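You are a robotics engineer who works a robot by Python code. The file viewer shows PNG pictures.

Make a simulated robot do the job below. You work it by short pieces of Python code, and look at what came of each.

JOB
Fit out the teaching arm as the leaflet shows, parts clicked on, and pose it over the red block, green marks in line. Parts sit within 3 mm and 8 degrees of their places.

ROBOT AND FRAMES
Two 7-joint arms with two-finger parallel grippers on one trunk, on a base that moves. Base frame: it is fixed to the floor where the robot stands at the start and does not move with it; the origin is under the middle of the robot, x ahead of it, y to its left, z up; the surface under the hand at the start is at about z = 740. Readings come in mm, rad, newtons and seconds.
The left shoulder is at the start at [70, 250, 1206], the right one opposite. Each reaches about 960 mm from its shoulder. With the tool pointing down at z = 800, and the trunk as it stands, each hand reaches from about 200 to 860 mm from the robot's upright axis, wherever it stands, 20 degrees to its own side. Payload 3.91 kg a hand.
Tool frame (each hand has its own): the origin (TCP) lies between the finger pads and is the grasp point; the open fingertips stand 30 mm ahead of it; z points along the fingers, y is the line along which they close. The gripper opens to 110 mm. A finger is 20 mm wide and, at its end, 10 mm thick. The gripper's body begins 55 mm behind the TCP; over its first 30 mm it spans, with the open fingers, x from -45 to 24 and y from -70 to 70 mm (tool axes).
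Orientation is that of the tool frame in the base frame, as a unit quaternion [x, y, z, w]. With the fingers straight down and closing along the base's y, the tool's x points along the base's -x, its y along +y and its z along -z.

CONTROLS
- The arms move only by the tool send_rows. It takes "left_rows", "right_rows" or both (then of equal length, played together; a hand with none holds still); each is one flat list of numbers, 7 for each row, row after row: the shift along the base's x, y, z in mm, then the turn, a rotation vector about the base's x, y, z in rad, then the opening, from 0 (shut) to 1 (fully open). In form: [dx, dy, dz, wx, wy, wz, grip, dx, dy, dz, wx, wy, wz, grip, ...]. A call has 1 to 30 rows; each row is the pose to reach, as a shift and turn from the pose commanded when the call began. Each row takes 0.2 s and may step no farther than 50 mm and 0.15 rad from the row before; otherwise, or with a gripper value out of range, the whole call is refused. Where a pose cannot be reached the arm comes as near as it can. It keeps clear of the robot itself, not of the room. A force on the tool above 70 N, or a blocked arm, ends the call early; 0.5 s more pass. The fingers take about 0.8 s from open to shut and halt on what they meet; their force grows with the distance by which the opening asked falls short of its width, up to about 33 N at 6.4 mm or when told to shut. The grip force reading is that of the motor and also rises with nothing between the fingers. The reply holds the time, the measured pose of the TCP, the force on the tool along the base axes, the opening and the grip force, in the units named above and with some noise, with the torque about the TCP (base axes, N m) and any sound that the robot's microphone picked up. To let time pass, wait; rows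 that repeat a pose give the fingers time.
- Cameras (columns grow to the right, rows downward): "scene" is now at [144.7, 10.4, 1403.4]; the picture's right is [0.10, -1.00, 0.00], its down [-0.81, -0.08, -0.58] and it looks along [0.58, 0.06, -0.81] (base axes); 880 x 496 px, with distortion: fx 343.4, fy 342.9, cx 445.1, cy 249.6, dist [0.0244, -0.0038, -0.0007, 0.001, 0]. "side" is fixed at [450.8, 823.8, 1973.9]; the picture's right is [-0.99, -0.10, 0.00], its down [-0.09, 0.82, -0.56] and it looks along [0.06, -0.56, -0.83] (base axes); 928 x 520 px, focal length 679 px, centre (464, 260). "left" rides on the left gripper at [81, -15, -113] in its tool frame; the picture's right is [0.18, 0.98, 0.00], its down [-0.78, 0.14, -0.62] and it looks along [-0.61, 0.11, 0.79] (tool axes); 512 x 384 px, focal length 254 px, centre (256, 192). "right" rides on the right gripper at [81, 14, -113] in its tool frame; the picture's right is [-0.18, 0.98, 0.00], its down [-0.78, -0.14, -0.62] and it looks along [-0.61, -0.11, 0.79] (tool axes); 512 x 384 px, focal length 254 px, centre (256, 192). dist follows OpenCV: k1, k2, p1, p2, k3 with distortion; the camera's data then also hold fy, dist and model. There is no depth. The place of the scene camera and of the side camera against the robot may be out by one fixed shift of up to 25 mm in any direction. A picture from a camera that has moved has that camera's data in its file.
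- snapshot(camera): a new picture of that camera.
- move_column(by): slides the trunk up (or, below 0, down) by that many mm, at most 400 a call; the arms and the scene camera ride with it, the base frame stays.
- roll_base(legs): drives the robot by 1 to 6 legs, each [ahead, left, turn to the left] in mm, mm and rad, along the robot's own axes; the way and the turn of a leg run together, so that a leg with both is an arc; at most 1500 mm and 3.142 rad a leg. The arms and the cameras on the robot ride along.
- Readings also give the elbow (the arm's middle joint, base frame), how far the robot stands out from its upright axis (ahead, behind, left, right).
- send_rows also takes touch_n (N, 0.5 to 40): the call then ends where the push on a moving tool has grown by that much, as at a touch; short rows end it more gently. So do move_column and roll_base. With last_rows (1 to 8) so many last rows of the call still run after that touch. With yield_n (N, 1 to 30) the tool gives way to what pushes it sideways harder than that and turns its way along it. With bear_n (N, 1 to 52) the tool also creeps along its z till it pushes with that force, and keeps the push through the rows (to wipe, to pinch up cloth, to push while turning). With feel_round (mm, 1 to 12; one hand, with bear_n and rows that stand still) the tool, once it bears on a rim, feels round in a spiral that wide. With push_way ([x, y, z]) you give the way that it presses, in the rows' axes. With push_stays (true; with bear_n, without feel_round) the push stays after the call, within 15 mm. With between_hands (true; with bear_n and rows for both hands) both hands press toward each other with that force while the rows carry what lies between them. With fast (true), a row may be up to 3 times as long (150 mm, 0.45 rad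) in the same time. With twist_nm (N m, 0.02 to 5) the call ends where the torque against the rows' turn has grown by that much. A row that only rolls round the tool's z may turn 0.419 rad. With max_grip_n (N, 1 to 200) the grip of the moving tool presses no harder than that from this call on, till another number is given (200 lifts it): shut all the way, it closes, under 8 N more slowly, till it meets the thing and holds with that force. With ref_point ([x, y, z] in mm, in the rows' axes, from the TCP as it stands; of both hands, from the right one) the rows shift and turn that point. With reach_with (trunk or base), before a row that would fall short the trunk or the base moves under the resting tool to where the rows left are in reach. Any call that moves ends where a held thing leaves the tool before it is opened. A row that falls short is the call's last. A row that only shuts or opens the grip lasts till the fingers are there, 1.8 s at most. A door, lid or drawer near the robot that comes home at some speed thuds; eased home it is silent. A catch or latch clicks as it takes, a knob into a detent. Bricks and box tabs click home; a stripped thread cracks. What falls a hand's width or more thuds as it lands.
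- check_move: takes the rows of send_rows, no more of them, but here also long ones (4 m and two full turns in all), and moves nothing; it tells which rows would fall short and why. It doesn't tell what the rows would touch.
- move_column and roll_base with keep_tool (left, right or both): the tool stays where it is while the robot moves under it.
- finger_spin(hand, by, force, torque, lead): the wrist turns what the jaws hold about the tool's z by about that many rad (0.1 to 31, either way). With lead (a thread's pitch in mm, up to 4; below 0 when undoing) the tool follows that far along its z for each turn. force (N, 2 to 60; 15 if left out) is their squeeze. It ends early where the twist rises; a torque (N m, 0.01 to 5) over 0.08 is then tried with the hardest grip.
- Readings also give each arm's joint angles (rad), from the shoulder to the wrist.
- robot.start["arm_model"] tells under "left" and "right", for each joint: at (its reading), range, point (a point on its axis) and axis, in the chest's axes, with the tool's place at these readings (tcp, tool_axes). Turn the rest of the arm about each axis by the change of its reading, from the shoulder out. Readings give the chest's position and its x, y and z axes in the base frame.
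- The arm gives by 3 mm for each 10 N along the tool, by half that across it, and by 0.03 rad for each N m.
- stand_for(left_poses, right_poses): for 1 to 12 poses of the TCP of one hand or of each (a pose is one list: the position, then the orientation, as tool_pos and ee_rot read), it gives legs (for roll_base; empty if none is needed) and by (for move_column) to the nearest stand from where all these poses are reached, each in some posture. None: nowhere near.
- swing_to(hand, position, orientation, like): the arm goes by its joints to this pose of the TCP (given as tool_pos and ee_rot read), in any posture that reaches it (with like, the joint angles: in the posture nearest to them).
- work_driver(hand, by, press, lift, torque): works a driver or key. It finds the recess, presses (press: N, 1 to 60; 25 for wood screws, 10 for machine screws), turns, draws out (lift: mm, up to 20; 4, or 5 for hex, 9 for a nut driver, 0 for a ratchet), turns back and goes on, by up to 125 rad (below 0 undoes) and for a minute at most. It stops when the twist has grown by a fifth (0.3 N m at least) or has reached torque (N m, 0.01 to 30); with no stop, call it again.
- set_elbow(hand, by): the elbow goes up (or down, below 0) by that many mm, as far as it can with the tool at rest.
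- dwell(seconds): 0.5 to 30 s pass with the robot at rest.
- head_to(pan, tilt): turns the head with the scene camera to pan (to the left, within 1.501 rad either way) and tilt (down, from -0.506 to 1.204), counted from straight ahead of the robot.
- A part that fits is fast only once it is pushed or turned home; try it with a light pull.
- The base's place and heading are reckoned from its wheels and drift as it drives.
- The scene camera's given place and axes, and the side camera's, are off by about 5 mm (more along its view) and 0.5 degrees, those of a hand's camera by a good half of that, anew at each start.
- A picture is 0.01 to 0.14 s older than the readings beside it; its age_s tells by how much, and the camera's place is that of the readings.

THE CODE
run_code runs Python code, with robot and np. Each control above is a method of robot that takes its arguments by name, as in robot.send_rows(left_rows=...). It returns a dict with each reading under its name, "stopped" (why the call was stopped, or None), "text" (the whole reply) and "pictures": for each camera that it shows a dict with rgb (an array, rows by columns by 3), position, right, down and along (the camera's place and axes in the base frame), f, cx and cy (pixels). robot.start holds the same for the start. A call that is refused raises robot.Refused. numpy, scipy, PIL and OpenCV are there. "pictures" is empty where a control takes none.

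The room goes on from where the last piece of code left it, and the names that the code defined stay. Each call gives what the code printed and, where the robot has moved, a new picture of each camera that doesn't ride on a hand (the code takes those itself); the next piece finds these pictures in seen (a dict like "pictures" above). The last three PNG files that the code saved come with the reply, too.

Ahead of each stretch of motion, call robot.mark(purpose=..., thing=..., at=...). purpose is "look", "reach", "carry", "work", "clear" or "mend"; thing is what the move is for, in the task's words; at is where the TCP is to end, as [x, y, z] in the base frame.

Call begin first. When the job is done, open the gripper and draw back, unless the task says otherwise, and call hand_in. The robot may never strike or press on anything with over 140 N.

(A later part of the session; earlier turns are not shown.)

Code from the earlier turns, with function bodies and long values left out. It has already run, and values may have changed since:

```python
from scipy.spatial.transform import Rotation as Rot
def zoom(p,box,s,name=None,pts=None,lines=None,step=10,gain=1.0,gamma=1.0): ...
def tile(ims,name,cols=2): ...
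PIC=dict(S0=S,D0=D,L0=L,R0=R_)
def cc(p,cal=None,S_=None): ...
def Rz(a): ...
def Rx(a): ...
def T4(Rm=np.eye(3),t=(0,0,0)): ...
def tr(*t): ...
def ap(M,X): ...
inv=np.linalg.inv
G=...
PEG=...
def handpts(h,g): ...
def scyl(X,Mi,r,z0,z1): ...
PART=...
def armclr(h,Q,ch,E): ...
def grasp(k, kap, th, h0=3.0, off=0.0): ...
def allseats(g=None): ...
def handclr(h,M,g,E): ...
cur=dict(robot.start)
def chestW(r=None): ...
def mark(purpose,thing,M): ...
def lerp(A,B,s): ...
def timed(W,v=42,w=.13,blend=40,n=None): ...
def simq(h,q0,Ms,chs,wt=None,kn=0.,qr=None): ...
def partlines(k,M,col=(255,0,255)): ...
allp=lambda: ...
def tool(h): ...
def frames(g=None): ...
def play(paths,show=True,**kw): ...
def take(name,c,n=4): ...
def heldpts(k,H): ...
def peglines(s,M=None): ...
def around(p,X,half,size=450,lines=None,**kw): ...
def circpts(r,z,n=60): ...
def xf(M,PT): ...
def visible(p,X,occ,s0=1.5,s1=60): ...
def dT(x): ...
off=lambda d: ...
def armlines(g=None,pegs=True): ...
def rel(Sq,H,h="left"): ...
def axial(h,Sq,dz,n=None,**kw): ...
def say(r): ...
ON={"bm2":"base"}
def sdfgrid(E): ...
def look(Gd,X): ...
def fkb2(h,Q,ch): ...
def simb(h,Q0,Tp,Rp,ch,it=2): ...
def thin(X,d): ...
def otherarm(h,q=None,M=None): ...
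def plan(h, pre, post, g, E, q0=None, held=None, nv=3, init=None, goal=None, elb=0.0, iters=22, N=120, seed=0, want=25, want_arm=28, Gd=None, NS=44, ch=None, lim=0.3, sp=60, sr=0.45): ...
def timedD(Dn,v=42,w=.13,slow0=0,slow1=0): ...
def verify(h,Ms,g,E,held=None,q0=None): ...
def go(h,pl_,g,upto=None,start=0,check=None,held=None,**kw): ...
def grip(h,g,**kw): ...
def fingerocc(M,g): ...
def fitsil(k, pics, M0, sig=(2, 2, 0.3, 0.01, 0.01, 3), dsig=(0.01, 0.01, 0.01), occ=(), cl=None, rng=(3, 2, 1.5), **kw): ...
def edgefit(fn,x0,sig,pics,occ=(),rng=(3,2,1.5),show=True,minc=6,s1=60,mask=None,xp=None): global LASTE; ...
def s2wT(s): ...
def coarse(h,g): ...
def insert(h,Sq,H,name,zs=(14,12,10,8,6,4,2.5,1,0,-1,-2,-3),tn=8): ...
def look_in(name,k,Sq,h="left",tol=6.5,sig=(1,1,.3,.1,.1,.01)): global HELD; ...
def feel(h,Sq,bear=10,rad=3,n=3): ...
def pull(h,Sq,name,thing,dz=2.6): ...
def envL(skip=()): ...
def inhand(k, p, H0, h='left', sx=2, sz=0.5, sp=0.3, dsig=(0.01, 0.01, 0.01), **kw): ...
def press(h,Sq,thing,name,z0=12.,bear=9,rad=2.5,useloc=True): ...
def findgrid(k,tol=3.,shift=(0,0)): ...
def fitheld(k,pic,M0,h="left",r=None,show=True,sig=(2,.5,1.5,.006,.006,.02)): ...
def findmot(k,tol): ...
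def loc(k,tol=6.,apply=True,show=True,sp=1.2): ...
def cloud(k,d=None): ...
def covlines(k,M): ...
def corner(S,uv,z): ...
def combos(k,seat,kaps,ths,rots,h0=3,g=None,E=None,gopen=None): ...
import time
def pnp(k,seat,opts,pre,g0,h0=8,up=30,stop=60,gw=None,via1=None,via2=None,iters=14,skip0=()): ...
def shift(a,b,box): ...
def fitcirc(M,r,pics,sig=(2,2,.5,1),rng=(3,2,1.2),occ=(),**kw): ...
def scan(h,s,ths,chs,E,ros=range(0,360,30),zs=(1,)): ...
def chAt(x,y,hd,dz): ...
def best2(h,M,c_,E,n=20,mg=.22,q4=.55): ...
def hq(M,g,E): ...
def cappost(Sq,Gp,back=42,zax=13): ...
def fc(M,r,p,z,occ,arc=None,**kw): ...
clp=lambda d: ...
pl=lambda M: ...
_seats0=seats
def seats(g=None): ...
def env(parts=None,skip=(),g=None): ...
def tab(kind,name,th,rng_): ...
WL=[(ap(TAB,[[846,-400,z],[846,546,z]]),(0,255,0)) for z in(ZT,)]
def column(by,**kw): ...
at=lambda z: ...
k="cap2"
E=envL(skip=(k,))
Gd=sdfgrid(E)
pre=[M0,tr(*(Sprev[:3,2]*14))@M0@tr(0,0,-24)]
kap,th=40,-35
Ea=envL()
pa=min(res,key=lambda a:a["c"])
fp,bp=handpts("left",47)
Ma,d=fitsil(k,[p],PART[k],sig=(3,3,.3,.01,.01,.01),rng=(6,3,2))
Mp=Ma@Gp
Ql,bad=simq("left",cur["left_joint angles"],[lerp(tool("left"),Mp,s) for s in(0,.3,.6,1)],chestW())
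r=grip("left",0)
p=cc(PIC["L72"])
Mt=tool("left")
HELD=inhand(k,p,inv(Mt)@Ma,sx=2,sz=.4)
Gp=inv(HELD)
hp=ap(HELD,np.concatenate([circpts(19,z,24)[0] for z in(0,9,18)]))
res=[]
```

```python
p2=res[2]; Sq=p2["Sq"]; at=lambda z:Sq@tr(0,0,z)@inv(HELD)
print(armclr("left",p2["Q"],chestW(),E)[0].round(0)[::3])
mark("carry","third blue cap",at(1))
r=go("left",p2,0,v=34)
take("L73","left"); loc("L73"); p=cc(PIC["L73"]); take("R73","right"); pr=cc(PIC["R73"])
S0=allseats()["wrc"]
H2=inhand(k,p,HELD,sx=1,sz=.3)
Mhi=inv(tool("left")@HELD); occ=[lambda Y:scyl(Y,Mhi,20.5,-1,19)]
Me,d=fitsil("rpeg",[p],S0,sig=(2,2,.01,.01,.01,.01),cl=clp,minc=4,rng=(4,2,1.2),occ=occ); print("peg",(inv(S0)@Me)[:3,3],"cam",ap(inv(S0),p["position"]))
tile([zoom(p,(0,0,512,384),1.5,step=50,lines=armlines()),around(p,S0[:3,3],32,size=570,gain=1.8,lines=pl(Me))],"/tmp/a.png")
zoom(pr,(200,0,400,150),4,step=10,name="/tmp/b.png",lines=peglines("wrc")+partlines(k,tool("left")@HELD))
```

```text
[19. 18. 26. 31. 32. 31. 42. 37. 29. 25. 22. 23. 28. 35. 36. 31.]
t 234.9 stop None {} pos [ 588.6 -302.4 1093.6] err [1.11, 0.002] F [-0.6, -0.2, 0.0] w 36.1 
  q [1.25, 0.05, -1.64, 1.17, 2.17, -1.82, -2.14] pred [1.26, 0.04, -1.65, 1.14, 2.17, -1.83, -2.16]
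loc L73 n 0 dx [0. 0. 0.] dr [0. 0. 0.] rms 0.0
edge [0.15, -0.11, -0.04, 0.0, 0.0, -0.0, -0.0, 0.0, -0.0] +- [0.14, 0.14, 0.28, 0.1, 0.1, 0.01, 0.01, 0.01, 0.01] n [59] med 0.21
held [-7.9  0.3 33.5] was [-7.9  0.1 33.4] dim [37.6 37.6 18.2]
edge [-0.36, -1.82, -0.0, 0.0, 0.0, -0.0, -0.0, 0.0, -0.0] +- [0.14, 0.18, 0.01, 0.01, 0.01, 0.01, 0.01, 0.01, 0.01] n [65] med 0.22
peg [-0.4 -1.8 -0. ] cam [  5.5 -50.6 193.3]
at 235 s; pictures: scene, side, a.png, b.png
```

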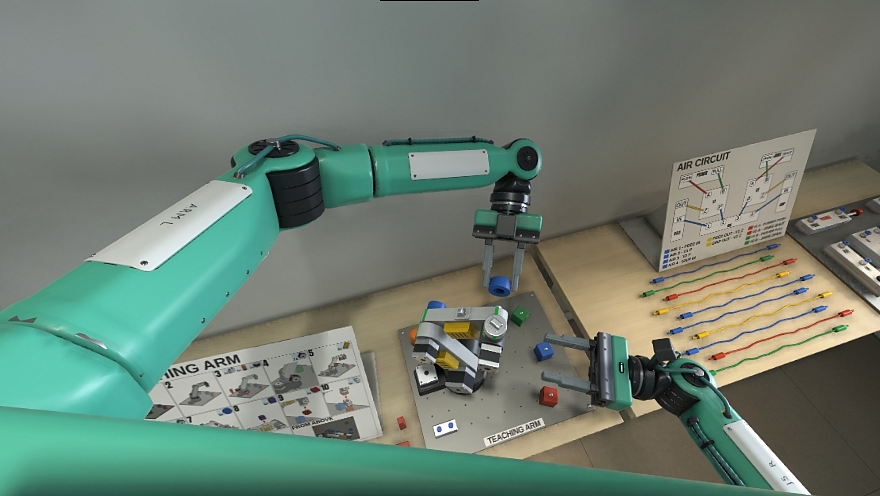

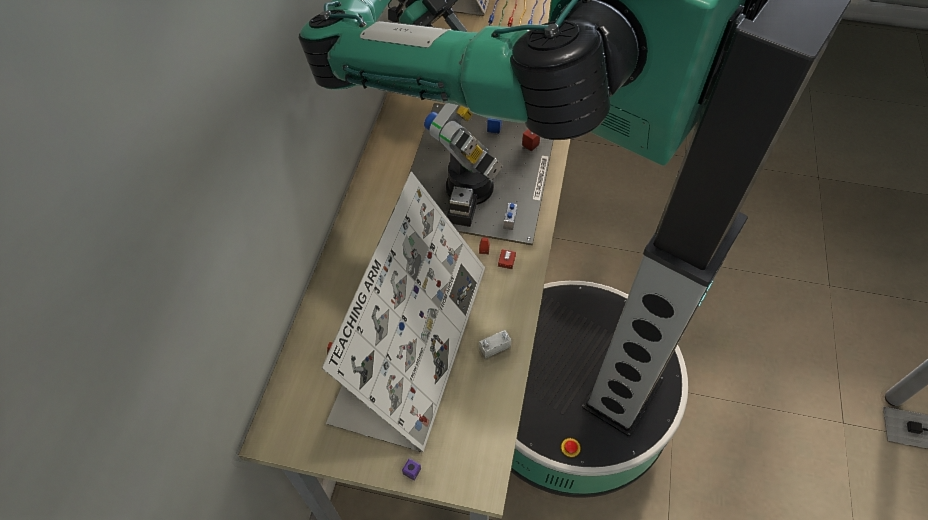

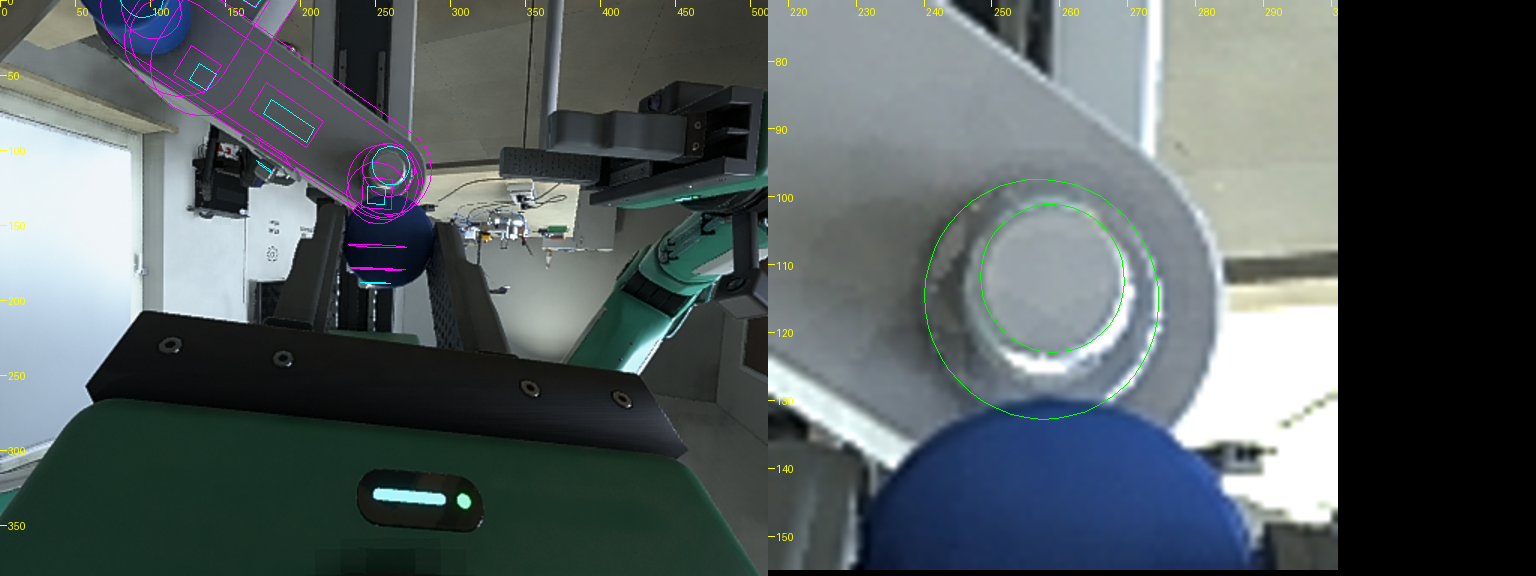

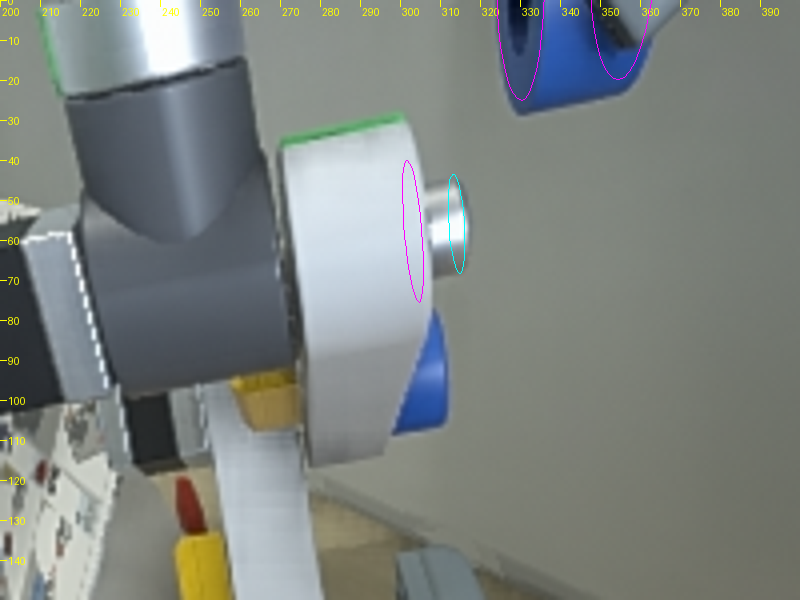

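```python
HELD[:3,3]=(HELD[:3,3]+H2[:3,3])/2; Swrc=Me.copy(); Sq=Me@inv(S0)@Sq
def taper(r1,r2,L=130):
    a=np.arcsin((r1-r2)/L); P=[];T_=[]
    for t in np.linspace(-np.pi/2+a,np.pi/2-a,50): P.append([r2*np.cos(t),r2*np.sin(t),0]); T_.append([-np.sin(t),np.cos(t),0])
    for s in(1,-1):
        A_=np.array([r2*np.sin(a),s*r2*np.cos(a),0]); B_=np.array([-L+r1*np.sin(a),s*r1*np.cos(a),0])
        for u in np.linspace(0,.8,50): P.append(A_+u*(B_-A_)); T_.append((B_-A_)/np.linalg.norm(B_-A_))
    return np.array(P),np.array(T_)
fn=lambda x:xf(Swrc@tr(*x[:3])@T4(Rz(x[3])),taper(24+x[4],20+x[5]))
x73=edgefit(fn,np.zeros(6),(1,1,.01,1,2,2),[p],occ,rng=(3,2,1.2),minc=4)
ln73=[(fn(x73)[0][:50],(0,255,0)),(fn(x73)[0][50:100],(0,255,0)),(fn(x73)[0][100:],(0,255,0))]; im0=zoom(p,(120,20,340,220),2.6,lines=ln73,gain=1.5)
mark("carry","third blue cap",at(1))
r=play({"left":(timed([tool("left"),at(14.5)],v=15,n=5),None)},show=False); say(r)
take("L74","left"); p=cc(PIC["L74"]); d=rel(Sq,HELD); take("R74","right"); pr=cc(PIC["R74"])
Mhi=inv(tool("left")@HELD); occ=[lambda Y:scyl(Y,Mhi,20.5,-1,19)]
x74=edgefit(fn,x73,(2,2,.5,.01,.01,.01),[p],occ,rng=(3,2,1.2),minc=4,xp=x73); print(x74-x73)
tile([im0,zoom(p,(120,20,340,220),2.6,lines=ln73,gain=1.5),zoom(pr,(260,0,380,110),4.5,lines=peglines("wrc",Swrc)+partlines(k,tool("left")@HELD))],"/tmp/a.png",cols=3)
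```

```text
edge [-0.45, -0.54, -0.0, -0.08, 0.94, 0.54] +- [0.32, 0.17, 0.01, 0.15, 0.22, 0.18] n [121] med 0.23
t 236.2 heard None stop 
  in seat [-0.3 -0.  14.6] [ 0.1 -0.1  0. ] F [-0.4  0.1  0.1] T [0.02, -0.0, -0.0]
edge [0.05, 1.19, 0.11, -0.08, 0.94, 0.54] +- [1.76, 0.12, 0.46, 0.01, 0.01, 0.01] n [76] med 0.27
[0.5 1.7 0.1 0.  0.  0. ]
at 236 s; pictures: scene, side, a.png
```

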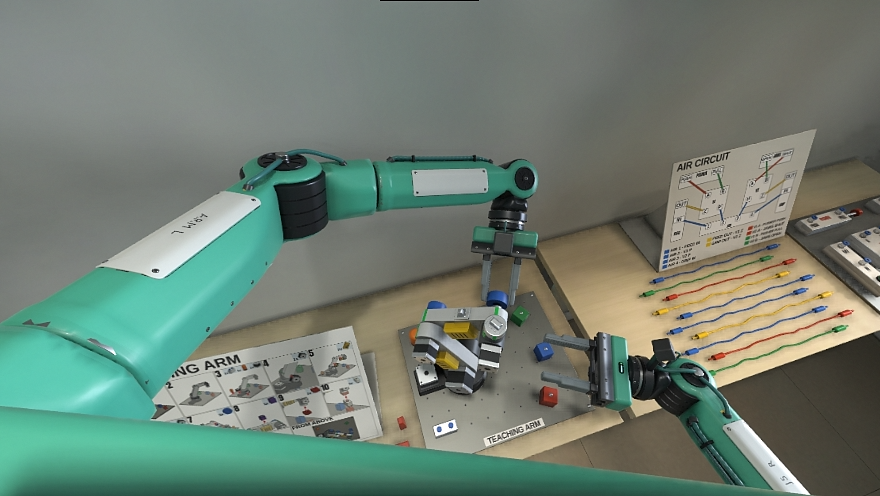

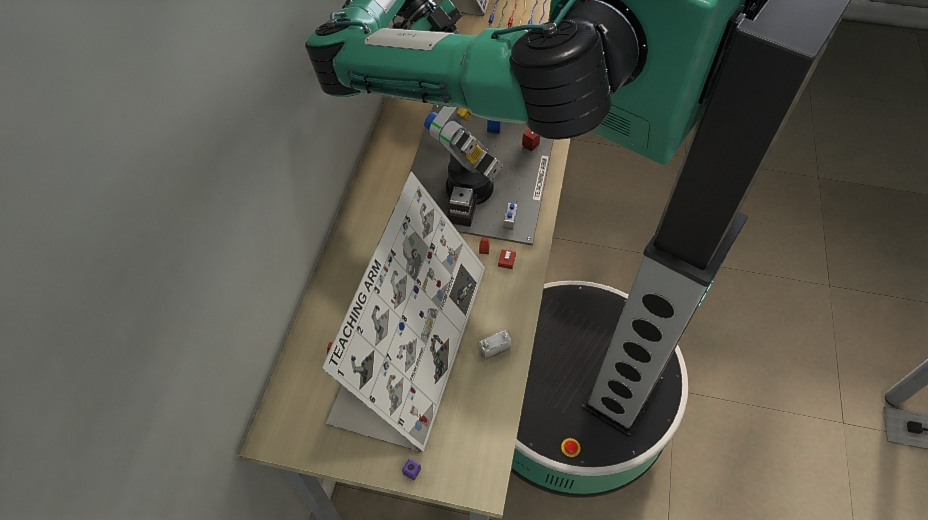

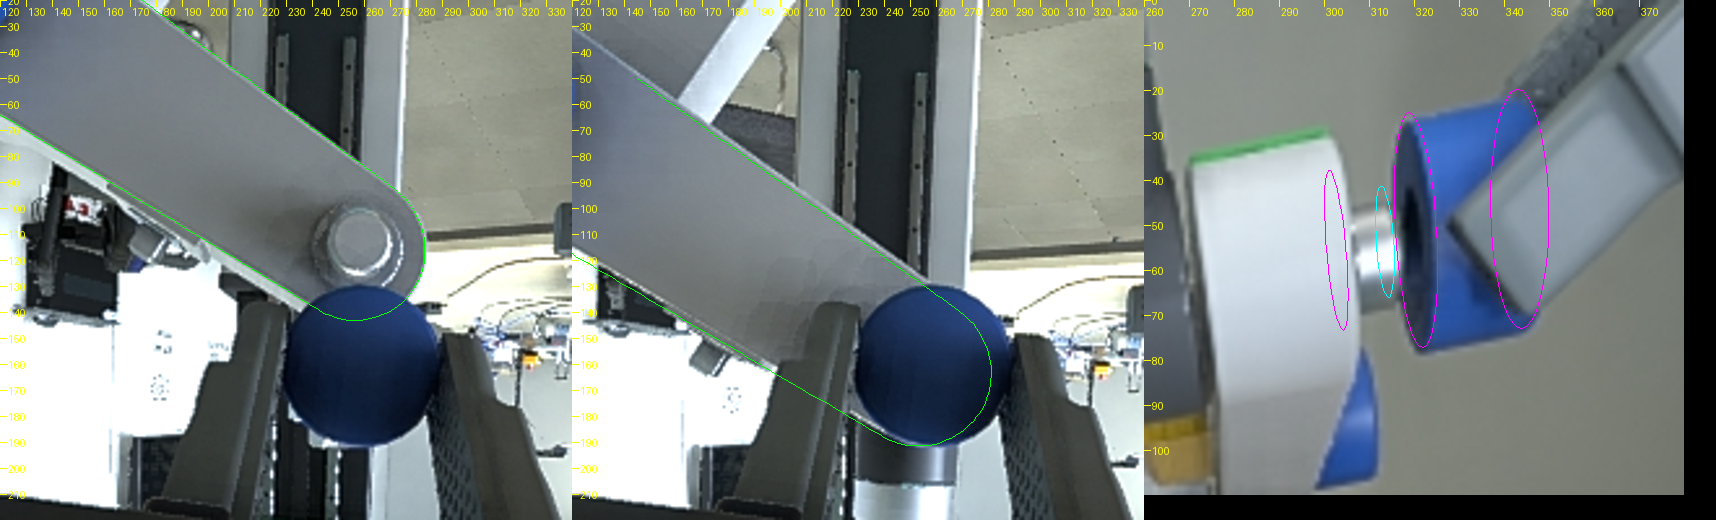

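```python
Sq=Swrc@tr(.1,1.45,.5)@inv(Swrc)@Sq
r=press("left",Sq,"third blue cap","L75",z0=12,bear=7,useloc=False); say(r); p=cc(PIC["L75"]); take("R75","right"); pr=cc(PIC["R75"])
H2=inhand(k,p,HELD,sx=1,sz=.3)
tile([zoom(p,(120,20,340,220),2.6,gain=1.5),zoom(pr,(240,0,380,120),4.3)],"/tmp/a.png",cols=2)
```

```text
{'left_mean force': [2.45, -0.98, 1.89], 'right_mean force': [-0.07, -0.21, 0.13], 'the left tool went since the first touch': [-0.6, 0.6, 0.4], 'heard': 'snap', 'stopped in row 2 (left hand)': 'it sank and bears again, or is held from two sides; the commanded pose is now the measured one'} 239.9 stopped in row 2 (left hand): it sank and bears again, or is held from two sides; the commanded pose is now the measured one
  in seat [-0.9 -0.6  2.3] [ 0.1 -0.1  0.1] F [0.5 1.1 1.6] T [-0.03, -0.02, -0.01]
t 239.9 heard snap stop stopped in row 2 (left hand): it sank and bears again, or is
edge [0.3, -0.14, -0.09, 0.0, 0.0, -0.0, -0.0, 0.0, -0.0] +- [0.16, 0.13, 0.28, 0.1, 0.1, 0.01, 0.01, 0.01, 0.01] n [59] med 0.31
held [-7.9  0.5 33.6] was [-7.9  0.2 33.5] dim [37.6 37.6 18.2]
at 240 s; pictures: scene, side, a.png
```

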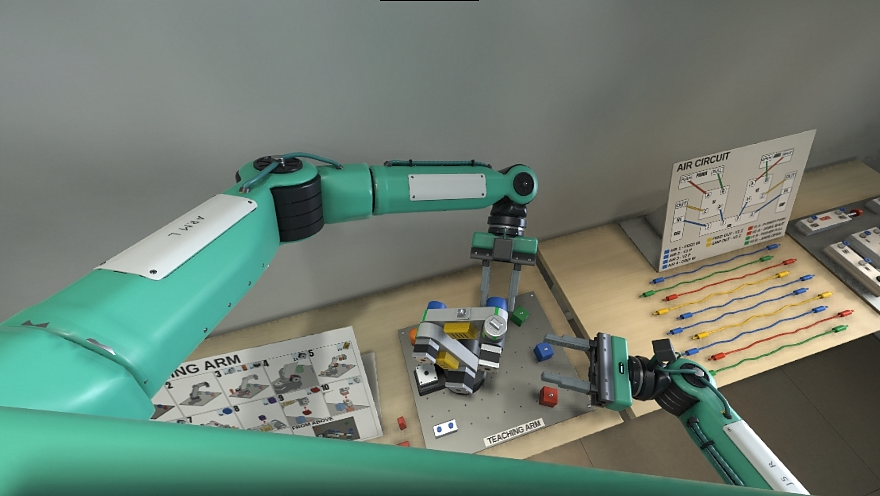

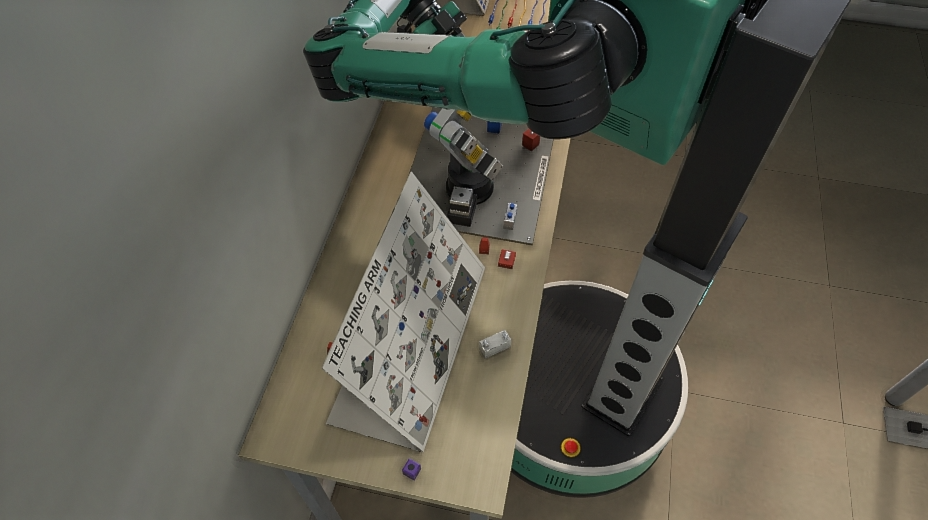

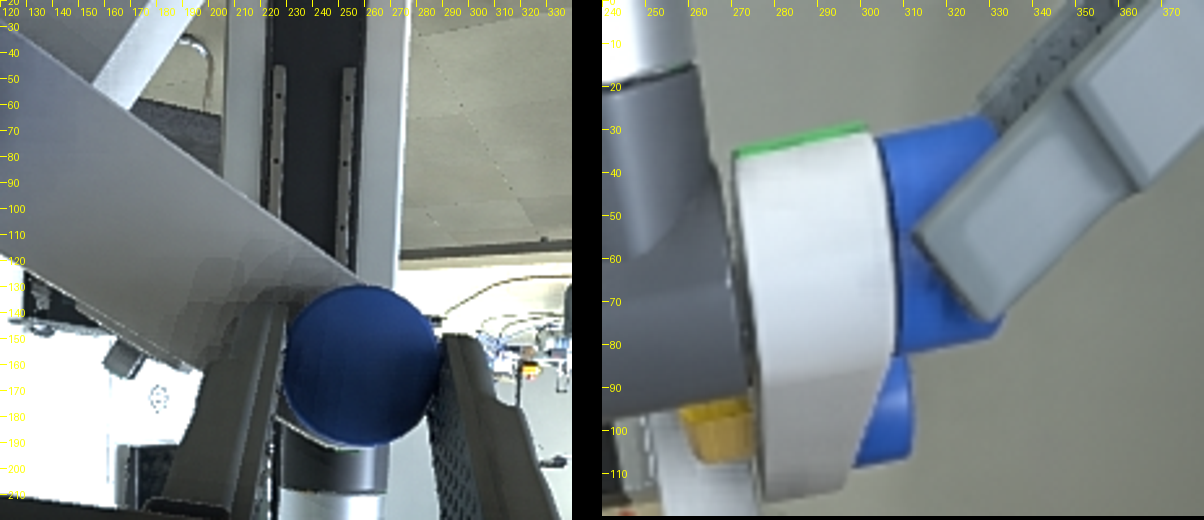

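```python
mark("work","third blue cap",tool("left")); r=axial("left",Sq,3.6,n=2); say(r); take("L76","left"); rel(Sq,HELD); take("R76","right")
G["fb"]=26.8
PART[k]=allseats()["wrc"]@tr(0,0,1); ON[k]="wrc"; Sprev=Sq.copy()
take("S76","scene")
Sp=allseats()["pur"]; ims=[]
for nm in("R40","L40","L34","L52","L73","L74","S76","S70"):
    q=cc(PIC[nm]); ims.append(around(q,ap(Sp,[0,0,4]),22,size=400,lines=peglines("pur"),gain=1.4)); print(nm,ap(inv(Sp),q["position"]))
tile(ims,"/tmp/a.png",cols=4)
```

```text
t 240.5 heard None stop 
  in seat [-0.5 -0.8  1.4] [0.  0.  0.1] F [-1.   0.9 -6.1] T [-0.05, -0.05, -0.02]
R40 [313.5 -19.5 -34.5]
L40 [-121.1 -198.1  -37.7]
L34 [-181.4 -233.5 -110.2]
L52 [ -43.8 -241.4   32.1]
L73 [ 60.1 204.9  28.6]
L74 [ 43.7 196.9  -2.9]
S76 [ 312.  -266.1  476.6]
S70 [ 312.4 -265.8  475.6]
at 241 s; pictures: scene, side, a.png
```

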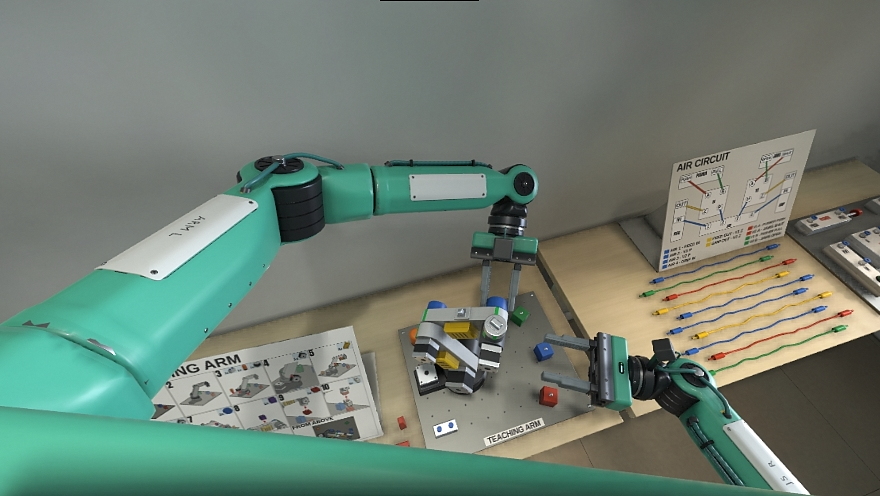

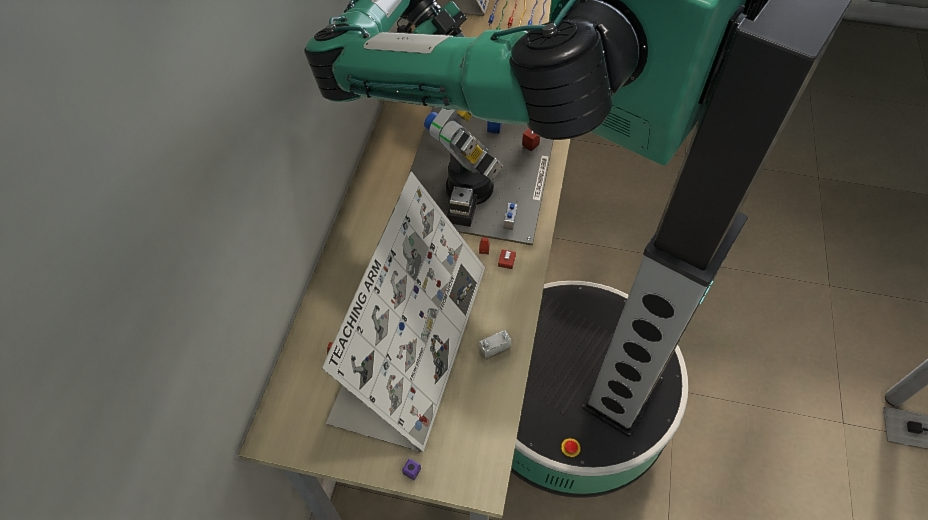

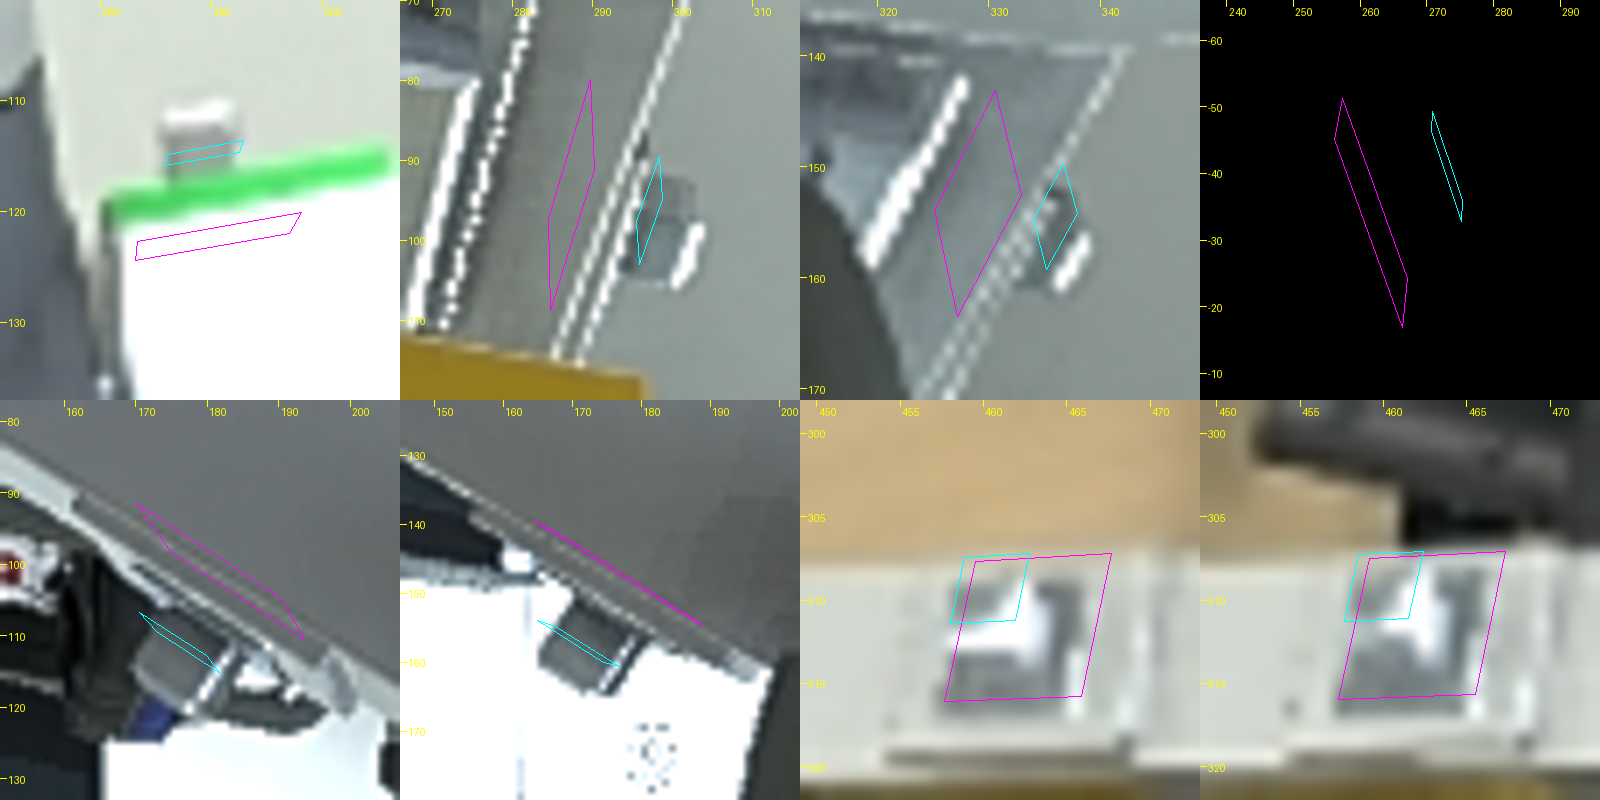

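```python
G["pz"]=25.5; PEG["pur"]=(9.5,9.5)
def seats(g=None):
    g=G if g is None else g; St=_seats0(g); F=frames(g); St["shc"]=F["sh"]@tr(0,g["fsh"],0)@T4(Rx(-90)); St["pur"]=F["fo"]@tr(g["pu"],14.2,g["pz"]); return St
p=cc(PIC["L50"]); Mu,d=fitsil("pur",[p],PART["pur"],sig=(3,3,.3,.01,.01,4),dsig=(1,1,1),rng=(4,2,1.5)); print(Mu[:3,3],np.degrees(np.arctan2(Mu[1,0],Mu[0,0])),d)
around(p,ap(Mu,[0,0,13]),30,size=500,lines=partlines("pur",Mu),gain=1.6,name="/tmp/a.png")
combos("pur","pur",(0,90,180,270),(-20,0,15),(0,90,180,270),h0=5)
```

```text
edge [-1.56, 1.61, 0.02, -0.0, 0.0, -0.02, -0.11, -0.21, -0.15] +- [0.36, 0.19, 0.3, 0.01, 0.01, 0.84, 0.37, 0.21, 0.32] n [129] med 0.09
[582.5 444.5 740.2] 67.44116095917101 [23.9 23.8 25.9]
pick 0 -20 ((2.4, 'leaf'), (-2.0, 'leaf')) 62
pick 0 0 ((21.0, 'leaf'), (1.2, 'leaf')) 61
pick 0 15 ((26.4, 'leaf'), (22.8, 'leaf')) 72
pick 90 -20 ((0.6, 'leaf'), (-2.5, 'leaf')) -2
pick 90 0 ((2.7, 'leaf'), (7.9, 'leaf')) 61
pick 90 15 ((5.9, 'leaf'), (34.4, 'leaf')) 102
pick 180 -20 ((25.4, 'leaf'), (29.6, 'leaf')) 78
pick 180 0 ((21.0, 'leaf'), (1.2, 'leaf')) 61
pick 180 15 ((6.2, 'leaf'), (-2.3, 'leaf')) 61
pick 270 -20 ((7.3, 'leaf'), (40.3, 'leaf')) 114
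pick 270 0 ((2.7, 'leaf'), (11.3, 'leaf')) 61
pick 270 15 ((1.7, 'leaf'), (1.2, 'leaf')) 14
place th -20 rot 0 camdir [-0.38, -0.52, 0.77] ((9.2, 'fo'), (70.5, 'peg_pur')) 112 [0.7, 0.7, -1.2, 2.1, 1.4, -0.9, 2.5]
place th -20 rot 90 camdir [0.86, -0.42, 0.3] ((8.5, 'fo'), (53.8, 'peg_fl')) 126 [0.0, 0.1, -0.5, 2.3, -2.7, 1.7, 0.7]
place th -20 rot 180 camdir [0.58, 0.79, -0.18] ((9.2, 'fo'), (55.9, 'wr')) 91 [0.8, 0.4, -1.2, 2.1, 1.0, -1.7, -0.2]
place th -20 rot 270 camdir [-0.65, 0.7, 0.3] ((8.5, 'fo'), (70.5, 'peg_pur')) 82 [0.8, 0.5, -1.1, 1.9, -1.7, 1.5, -2.2]
place th 0 rot 0 camdir [-0.51, -0.7, 0.5] ((9.2, 'fo'), (69.9, 'peg_pur')) 84 [0.7, 0.6, -1.1, 2.1, 1.1, -1.3, 2.7]
place th 0 rot 90 camdir [0.8, -0.59, 0.0] ((8.5, 'fo'), (61.7, 'peg_fl')) 84 [0.7, 0.6, -1.1, 2.1, 1.1, -1.3, -2.0]
place th 0 rot 180 camdir [0.51, 0.7, -0.5] ((9.2, 'fo'), (69.9, 'peg_pur')) 84 [0.7, 0.6, -1.1, 2.1, 1.1, -1.3, -0.4]
place th 0 rot 270 camdir [-0.8, 0.59, -0.0] ((8.5, 'fo'), (61.7, 'peg_fl')) 84 [0.7, 0.6, -1.1, 2.1, 1.1, -1.3, 1.2]
place th 15 rot 0 camdir [-0.57, -0.78, 0.26] ((9.2, 'fo'), (60.4, 'wr')) 95 [0.8, 0.5, -1.2, 2.1, 1.0, -1.6, 2.9]
place th 15 rot 90 camdir [0.7, -0.68, -0.22] ((8.5, 'fo'), (70.6, 'peg_pur')) 90 [0.8, 0.5, -1.1, 2.0, 1.4, -1.5, -2.1]
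place th 15 rot 180 camdir [0.42, 0.57, -0.71] ((9.2, 'fo'), (70.6, 'peg_pur')) 107 [0.8, 0.7, -1.2, 2.1, 1.3, -1.0, -0.6]
place th 15 rot 270 camdir [-0.85, 0.47, -0.22] ((8.5, 'fo'), (55.7, 'peg_fl')) 130 [-0.0, -0.0, -0.4, 2.2, -2.8, 1.8, -2.6]
at 241 s; pictures: a.png
```

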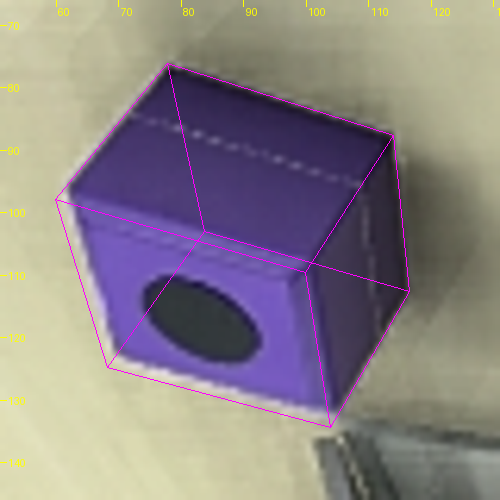

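```python
PART["pur"]=Mu; M0=tool("left"); pre=[M0,tr(*(Sprev[:3,2]*16))@M0@tr(0,0,-20)]; t0=time.time()
o=pnp("pur","pur",[(0,18,(180,270)),(180,-20,(0,90,180))],pre,47,h0=5,up=15,stop=50,via1=[(620,-220,1200),(570,30,1160),(520,330,1020),(560,480,880)],via2=[(540,470,900),(500,250,1060),(540,-60,1140)],iters=24); print(time.time()-t0)
```

```text
pick 0 18 {'c': 16.4, 'hand': 17, 'short': 1, 'arm': 17, 'armend': 76, 'self': 238, 'lim': 0.16, 'j': 6, 'err': 2.0, 'Lq': 6.8, 'Lt': 1049, 'La': 3.0, 'minq6': 0.05} elbow by 0 q [0.32, 1.41, -1.9, 1.45, 0.18, 0.28, -0.02]
   place 180 {'c': 6.8, 'hand': 21, 'short': 0, 'arm': 70, 'armend': 89, 'self': 218, 'lim': 0.3, 'j': 4, 'err': 1.2, 'Lq': 4.1, 'Lt': 846, 'La': 0.6, 'minq6': 0.27} elbow by 0 q [0.87, 0.76, -1.38, 2.08, -1.71, 0.8, 2.53]
   place 270 {'c': 10.0, 'hand': 21, 'short': 0, 'arm': 84, 'armend': 102, 'self': 143, 'lim': 0.16, 'j': 4, 'err': 1.1, 'Lq': 3.8, 'Lt': 830, 'La': 1.6, 'minq6': 0.02} elbow by 0 q [0.74, 0.65, -1.29, 2.27, 0.71, -1.19, 1.43]
pick 180 -20 {'c': 19.4, 'hand': 17, 'short': 0, 'arm': 17, 'armend': 77, 'self': 232, 'lim': 0.15, 'j': 6, 'err': 3.5, 'Lq': 7.7, 'Lt': 1065, 'La': 3.4, 'minq6': 0.01} elbow by 0 q [-0.63, 1.35, -0.74, 1.42, -0.55, 0.38, -2.61]
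   place 0 {'c': 12.2, 'hand': 22, 'short': 0, 'arm': 53, 'armend': 64, 'self': 198, 'lim': 0.23, 'j': 4, 'err': 1.8, 'Lq': 6.2, 'Lt': 871, 'La': 3.4, 'minq6': 0.0} elbow by 0 q [0.96, 0.46, -1.36, 2.08, 1.09, -1.58, -0.18]
   place 90 {'c': 7.9, 'hand': 22, 'short': 0, 'arm': 31, 'armend': 59, 'self': 231, 'lim': 0.3, 'j': 7, 'err': 1.1, 'Lq': 3.8, 'Lt': 854, 'La': 2.1, 'minq6': 0.34} elbow by 0 q [0.67, 0.44, -0.97, 1.89, -1.73, 1.64, -2.17]
   place 180 {'c': 6.9, 'hand': 22, 'short': 0, 'arm': 47, 'armend': 56, 'self': 210, 'lim': 0.3, 'j': 7, 'err': 1.3, 'Lq': 3.9, 'Lt': 842, 'La': 1.0, 'minq6': 0.34} elbow by 0 q [0.43, 0.61, -0.86, 2.07, -1.83, 1.15, -0.74]
[(23.2, 0, 18, 180), (26.3, 180, -20, 180), (26.4, 0, 18, 270), (27.3, 180, -20, 90), (31.6, 180, -20, 0)]
63.29289674758911
at 241 s; pictures: none, as the robot has not moved
```

```python
k="pur"; kap,th=0,18; Gp=grasp(k,kap,th,h0=5); Mp=PART[k]@Gp; E=envL(skip=(k,)); Gd=sdfgrid(E)
e=-M0[:3,2]; e=e-Sprev[:3,2]*(e@Sprev[:3,2]); e/=np.linalg.norm(e); print(e)
pre=[M0,tr(*(Sprev[:3,2]*8+e*30))@M0]; res=[]
for sd in(0,1,2):
    a=plan("left",pre,[tr(0,0,36)@Mp,Mp],44,E,Gd=Gd,iters=34,nv=4,seed=sd,want=30,want_arm=32,init=dict(via=[(580,-240,1190),(560,30,1180),(540,330,1060),(570,480,900)])); res.append(a)
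    n=len(a["Ms"])-a["npost"]; verify("left",a["Ms"][3:n],44,envL(),q0=a["Q"][2])
pa=min(res,key=lambda a:a["c"]); print(np.round([M[:3,3] for M in pa["Ms"][::4]])); print(pa["Q"][::4].round(2)); print(armclr("left",pa["Q"],chestW(),E)[0].round(0)[::3])
```

```text
[0.1 0.1 1. ]
{'c': 11.0, 'hand': 10, 'short': 1, 'arm': 32, 'armend': 76, 'self': 246, 'lim': 0.19, 'j': 6, 'err': 2.1, 'Lq': 6.1, 'Lt': 993, 'La': 2.4, 'minq6': 0.01} elbow by 0 q [0.36, 1.41, -1.94, 1.45, 0.21, 0.28, -0.04]
verify n 44 fing (10.0, 'cap2', 0) body (20.3, 'leaf', 24) held None arm 32 9 miss 0.2 q [0.45, 1.5, -2.0, 1.56, 0.09, 0.27, 0.05]
{'c': 10.9, 'hand': 10, 'short': 0, 'arm': 32, 'armend': 76, 'self': 246, 'lim': 0.19, 'j': 6, 'err': 1.9, 'Lq': 6.4, 'Lt': 1002, 'La': 2.6, 'minq6': 0.01} elbow by 0 q [0.34, 1.41, -1.93, 1.45, 0.2, 0.28, -0.04]
verify n 44 fing (10.0, 'cap2', 0) body (23.7, 'leaf', 43) held None arm 30 6 miss 0.2 q [0.43, 1.5, -1.98, 1.56, 0.08, 0.26, 0.06]
{'c': 10.7, 'hand': 10, 'short': 1, 'arm': 32, 'armend': 76, 'self': 246, 'lim': 0.19, 'j': 6, 'err': 1.8, 'Lq': 6.1, 'Lt': 960, 'La': 2.5, 'minq6': 0.03} elbow by 0 q [0.38, 1.41, -1.97, 1.45, 0.23, 0.29, -0.06]
verify n 44 fing (10.0, 'cap2', 0) body (20.7, 'leaf', 24) held None arm 31 6 miss 0.2 q [0.48, 1.5, -2.03, 1.56, 0.1, 0.27, 0.05]
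[[ 570. -292. 1057.]
 [ 580. -294. 1095.]
 [ 576. -266. 1116.]
 [ 578. -190. 1120.]
 [ 601.  -71. 1105.]
 [ 620.   51. 1073.]
 [ 609.  144. 1027.]
 [ 583.  230.  972.]
 [ 566.  343.  913.]
 [ 563.  445.  864.]
 [ 572.  476.  840.]
 [ 583.  456.  826.]
 [ 585.  450.  777.]]
[[ 1.2  0.1 -1.7  1.2  2.1 -1.8 -2.1]
 [ 1.2  0.1 -1.6  1.2  2.2 -1.8 -2.1]
 [ 1.2  0.3 -1.5  1.5  2.2 -1.5 -2. ]
 [ 1.1  0.7 -1.5  1.8  2.2 -1.3 -1.9]
 [ 1.   1.1 -1.5  2.   2.2 -1.2 -1.8]
 [ 0.9  1.4 -1.6  2.1  2.1 -1.1 -1.8]
 [ 0.8  1.6 -1.7  2.2  1.8 -0.9 -1.7]
 [ 0.7  1.7 -1.8  2.2  1.5 -0.5 -1.5]
 [ 0.6  1.7 -2.   2.   1.2 -0.1 -1.2]
 [ 0.5  1.6 -2.1  1.7  1.   0.2 -1. ]
 [ 0.4  1.6 -2.   1.6  0.6  0.2 -0.4]
 [ 0.5  1.5 -2.   1.6  0.1  0.3  0.1]]
[ 46.  40.  34.  32.  35.  37.  46.  76. 108.  94.  99. 119. 142. 137. 109.  87.]
at 241 s; pictures: none, as the robot has not moved
```

```python
pa=res[1]
mark("clear","third blue cap",pre[1]); grip("left",47)
mark("reach","purple cube",Mp)
r=go("left",pa,(47,38),v=40)
take("L77","left"); p=cc(PIC["L77"])
Ma,d=fitsil(k,[p],PART[k],sig=(3,3,.3,.01,.01,3),rng=(6,3,2)); print(Ma[:3,3],PART[k][:3,3],d)
Mp=Ma@Gp; print(handclr("left",Mp,38,E))
tile([zoom(p,(0,0,512,384),1.3,step=50,lines=allp(),gain=1.2),around(p,ap(Ma,[0,0,13]),30,size=500,lines=partlines(k,Ma),gain=1.5)],"/tmp/a.png")
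```

```text
grip left 46.9 0.1 F [0.2, 0.0, -0.4] T [-0.03, 0.01, 0.01] None None
t 248.6 stop None {} pos [589.2 450.5 814. ] err [4.618, 0.007] F [-0.5, 0.7, 0.9] w 37.5 
  q [0.26, 1.52, -1.8, 1.58, 0.02, 0.25, 0.11] pred [0.41, 1.5, -1.96, 1.56, 0.07, 0.27, 0.07]
edge [1.03, -0.74, -0.15, -0.0, 0.0, 0.34, -0.0, -0.0, -0.0] +- [0.26, 0.1, 0.28, 0.01, 0.01, 0.55, 0.01, 0.01, 0.01] n [126] med 0.18
[583.6 445.2 740.1] [582.5 444.5 740.2] [24. 24. 26.]
((25.3, 'leaf'), (26.8, 'leaf'))
at 249 s; pictures: scene, side, a.png
```

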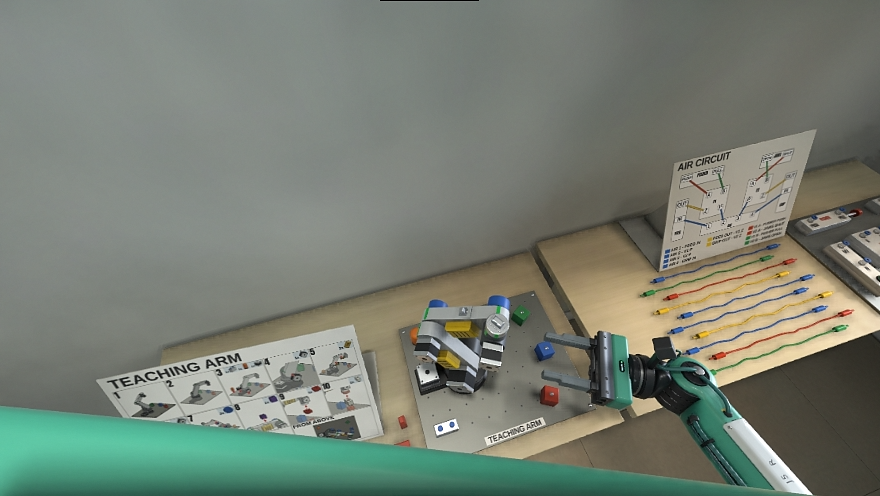

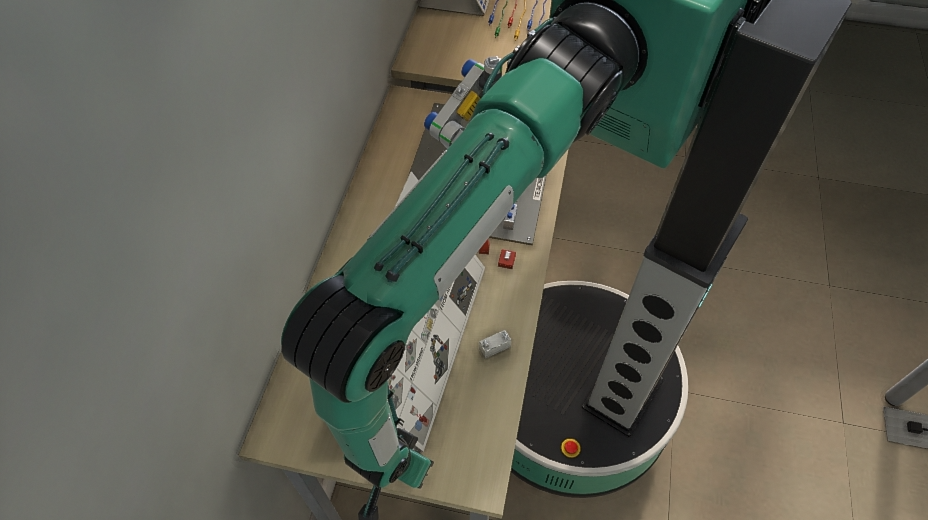

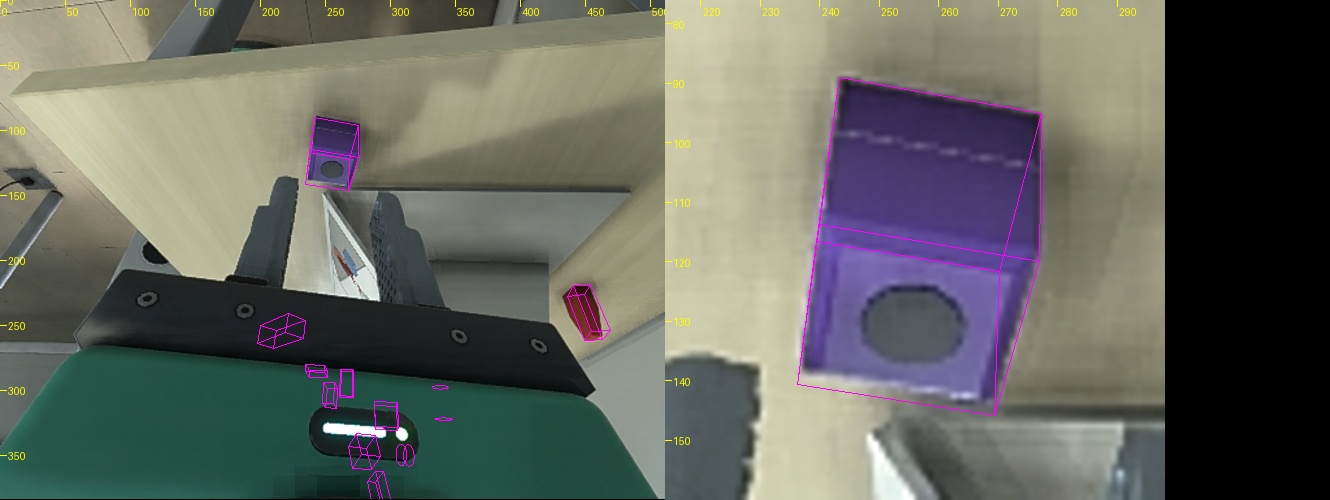

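```python
PART[k]=Ma
mark("reach","purple cube",Mp)
r=play({"left":(timed([tool("left"),Mp],v=16,n=4),38)},show=False); say(r); print(tool("left")[:3,3]-Mp[:3,3],r["left_wrist_force"])
r=grip("left",0)
take("L78","left"); p=cc(PIC["L78"]); Mt=tool("left")
H0=inv(Mt)@Ma; H0[1,3]=.1
HELD=inhand(k,p,H0,sx=2,sz=.5); print(inv(Gp)[:3,3],np.degrees(Rot.from_matrix((Gp@HELD)[:3,:3]).as_rotvec()))
around(p,ap(Ma,[0,0,13]),30,size=500,lines=partlines(k,Mt@HELD),gain=1.5,name="/tmp/a.png")
Sq=allseats()["pur"]@T4(Rz(180)); at=lambda z:Sq@tr(0,0,z)@inv(HELD); hp=heldpts(k,HELD); res=[]
for sd in(0,1):
    b=plan("left",[Mt,tr(0,0,25)@Mt],[at(45),at(1)],24,E,Gd=Gd,held=hp,iters=28,seed=sd,want=30,init=dict(via=[(540,470,900),(500,250,1060),(560,-60,1140)])); n=len(b["Ms"])-b["npost"]; verify("left",b["Ms"][3:n],24,E,hp,q0=b["Q"][2]); res.append(b)
p2=min(res,key=lambda a:a["c"]); print(np.round([M[:3,3] for M in p2["Ms"][::4]])); print(p2["Q"][::4].round(2))
```

```text
t 250.4 heard None stop 
[-0.6 -1.6 -0.5] [0.1, 0.1, 0.6]
grip left 23.3 32.6 F [-0.4, -0.2, -0.8] T [0.03, 0.01, 0.01] None None
edge [0.18, -0.15, -0.27, -0.01, -0.0, -0.01, -0.0, -0.0, -0.0] +- [0.38, 0.14, 0.36, 0.1, 0.3, 0.15, 0.01, 0.01, 0.01] n [87] med 0.17
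held [ 8.   0.2 35.5] was [ 7.8  0.1 35.3] dim [24. 24. 26.]
[ 5.7 -0.  36.7] [-0.  -0.3 -0.1]
{'c': 6.9, 'hand': 19, 'short': 1, 'arm': 72, 'armend': 101, 'self': 220, 'lim': 0.3, 'j': 4, 'err': 1.1, 'Lq': 4.0, 'Lt': 841, 'La': 0.7, 'minq6': 0.26} elbow by 0 q [0.79, 0.73, -1.28, 2.08, -1.74, 0.87, 2.53]
verify n 44 fing (18.7, 'leaf', 0) body (20.4, 'leaf', 16) held (23.6, 'leaf', 0) arm 72 17 miss 0.2 q [0.84, 0.8, -1.24, 2.14, -1.66, 0.91, 2.54]
{'c': 6.9, 'hand': 19, 'short': 0, 'arm': 76, 'armend': 110, 'self': 219, 'lim': 0.3, 'j': 4, 'err': 0.9, 'Lq': 4.1, 'Lt': 844, 'La': 0.6, 'minq6': 0.26} elbow by 0 q [0.74, 0.72, -1.22, 2.08, -1.75, 0.91, 2.52]
verify n 44 fing (18.7, 'leaf', 0) body (20.7, 'leaf', 16) held (23.6, 'leaf', 0) arm 76 17 miss 0.2 q [0.79, 0.78, -1.18, 2.14, -1.67, 0.95, 2.53]
[[ 585.  449.  776.]
 [ 585.  450.  807.]
 [ 583.  465.  818.]
 [ 579.  472.  827.]
 [ 572.  439.  859.]
 [ 568.  362.  916.]
 [ 575.  257.  976.]
 [ 598.  143. 1022.]
 [ 625.   33. 1056.]
 [ 636.  -62. 1084.]
 [ 622. -131. 1108.]
 [ 601. -173. 1114.]
 [ 581. -201. 1068.]]
[[ 0.2  1.4 -1.8  1.5  0.1  0.3  0.1]
 [ 0.3  1.5 -1.8  1.6  0.   0.3  0.1]
 [ 0.3  1.5 -1.8  1.6 -0.   0.3  0.2]
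 [ 0.3  1.6 -1.8  1.6 -0.2  0.3  0.3]
 [ 0.3  1.6 -1.8  1.7 -0.5  0.4  0.6]
 [ 0.3  1.7 -1.6  1.9 -0.8  0.5  0.9]
 [ 0.4  1.7 -1.4  2.1 -1.   0.6  1.3]
 [ 0.5  1.5 -1.3  2.2 -1.1  0.7  1.7]
 [ 0.6  1.3 -1.2  2.2 -1.3  0.8  2. ]
 [ 0.7  1.1 -1.2  2.2 -1.4  0.9  2.2]
 [ 0.8  0.9 -1.2  2.1 -1.6  0.9  2.4]
 [ 0.8  0.8 -1.2  2.1 -1.6  0.9  2.5]]
at 251 s; pictures: scene, side, a.png
```

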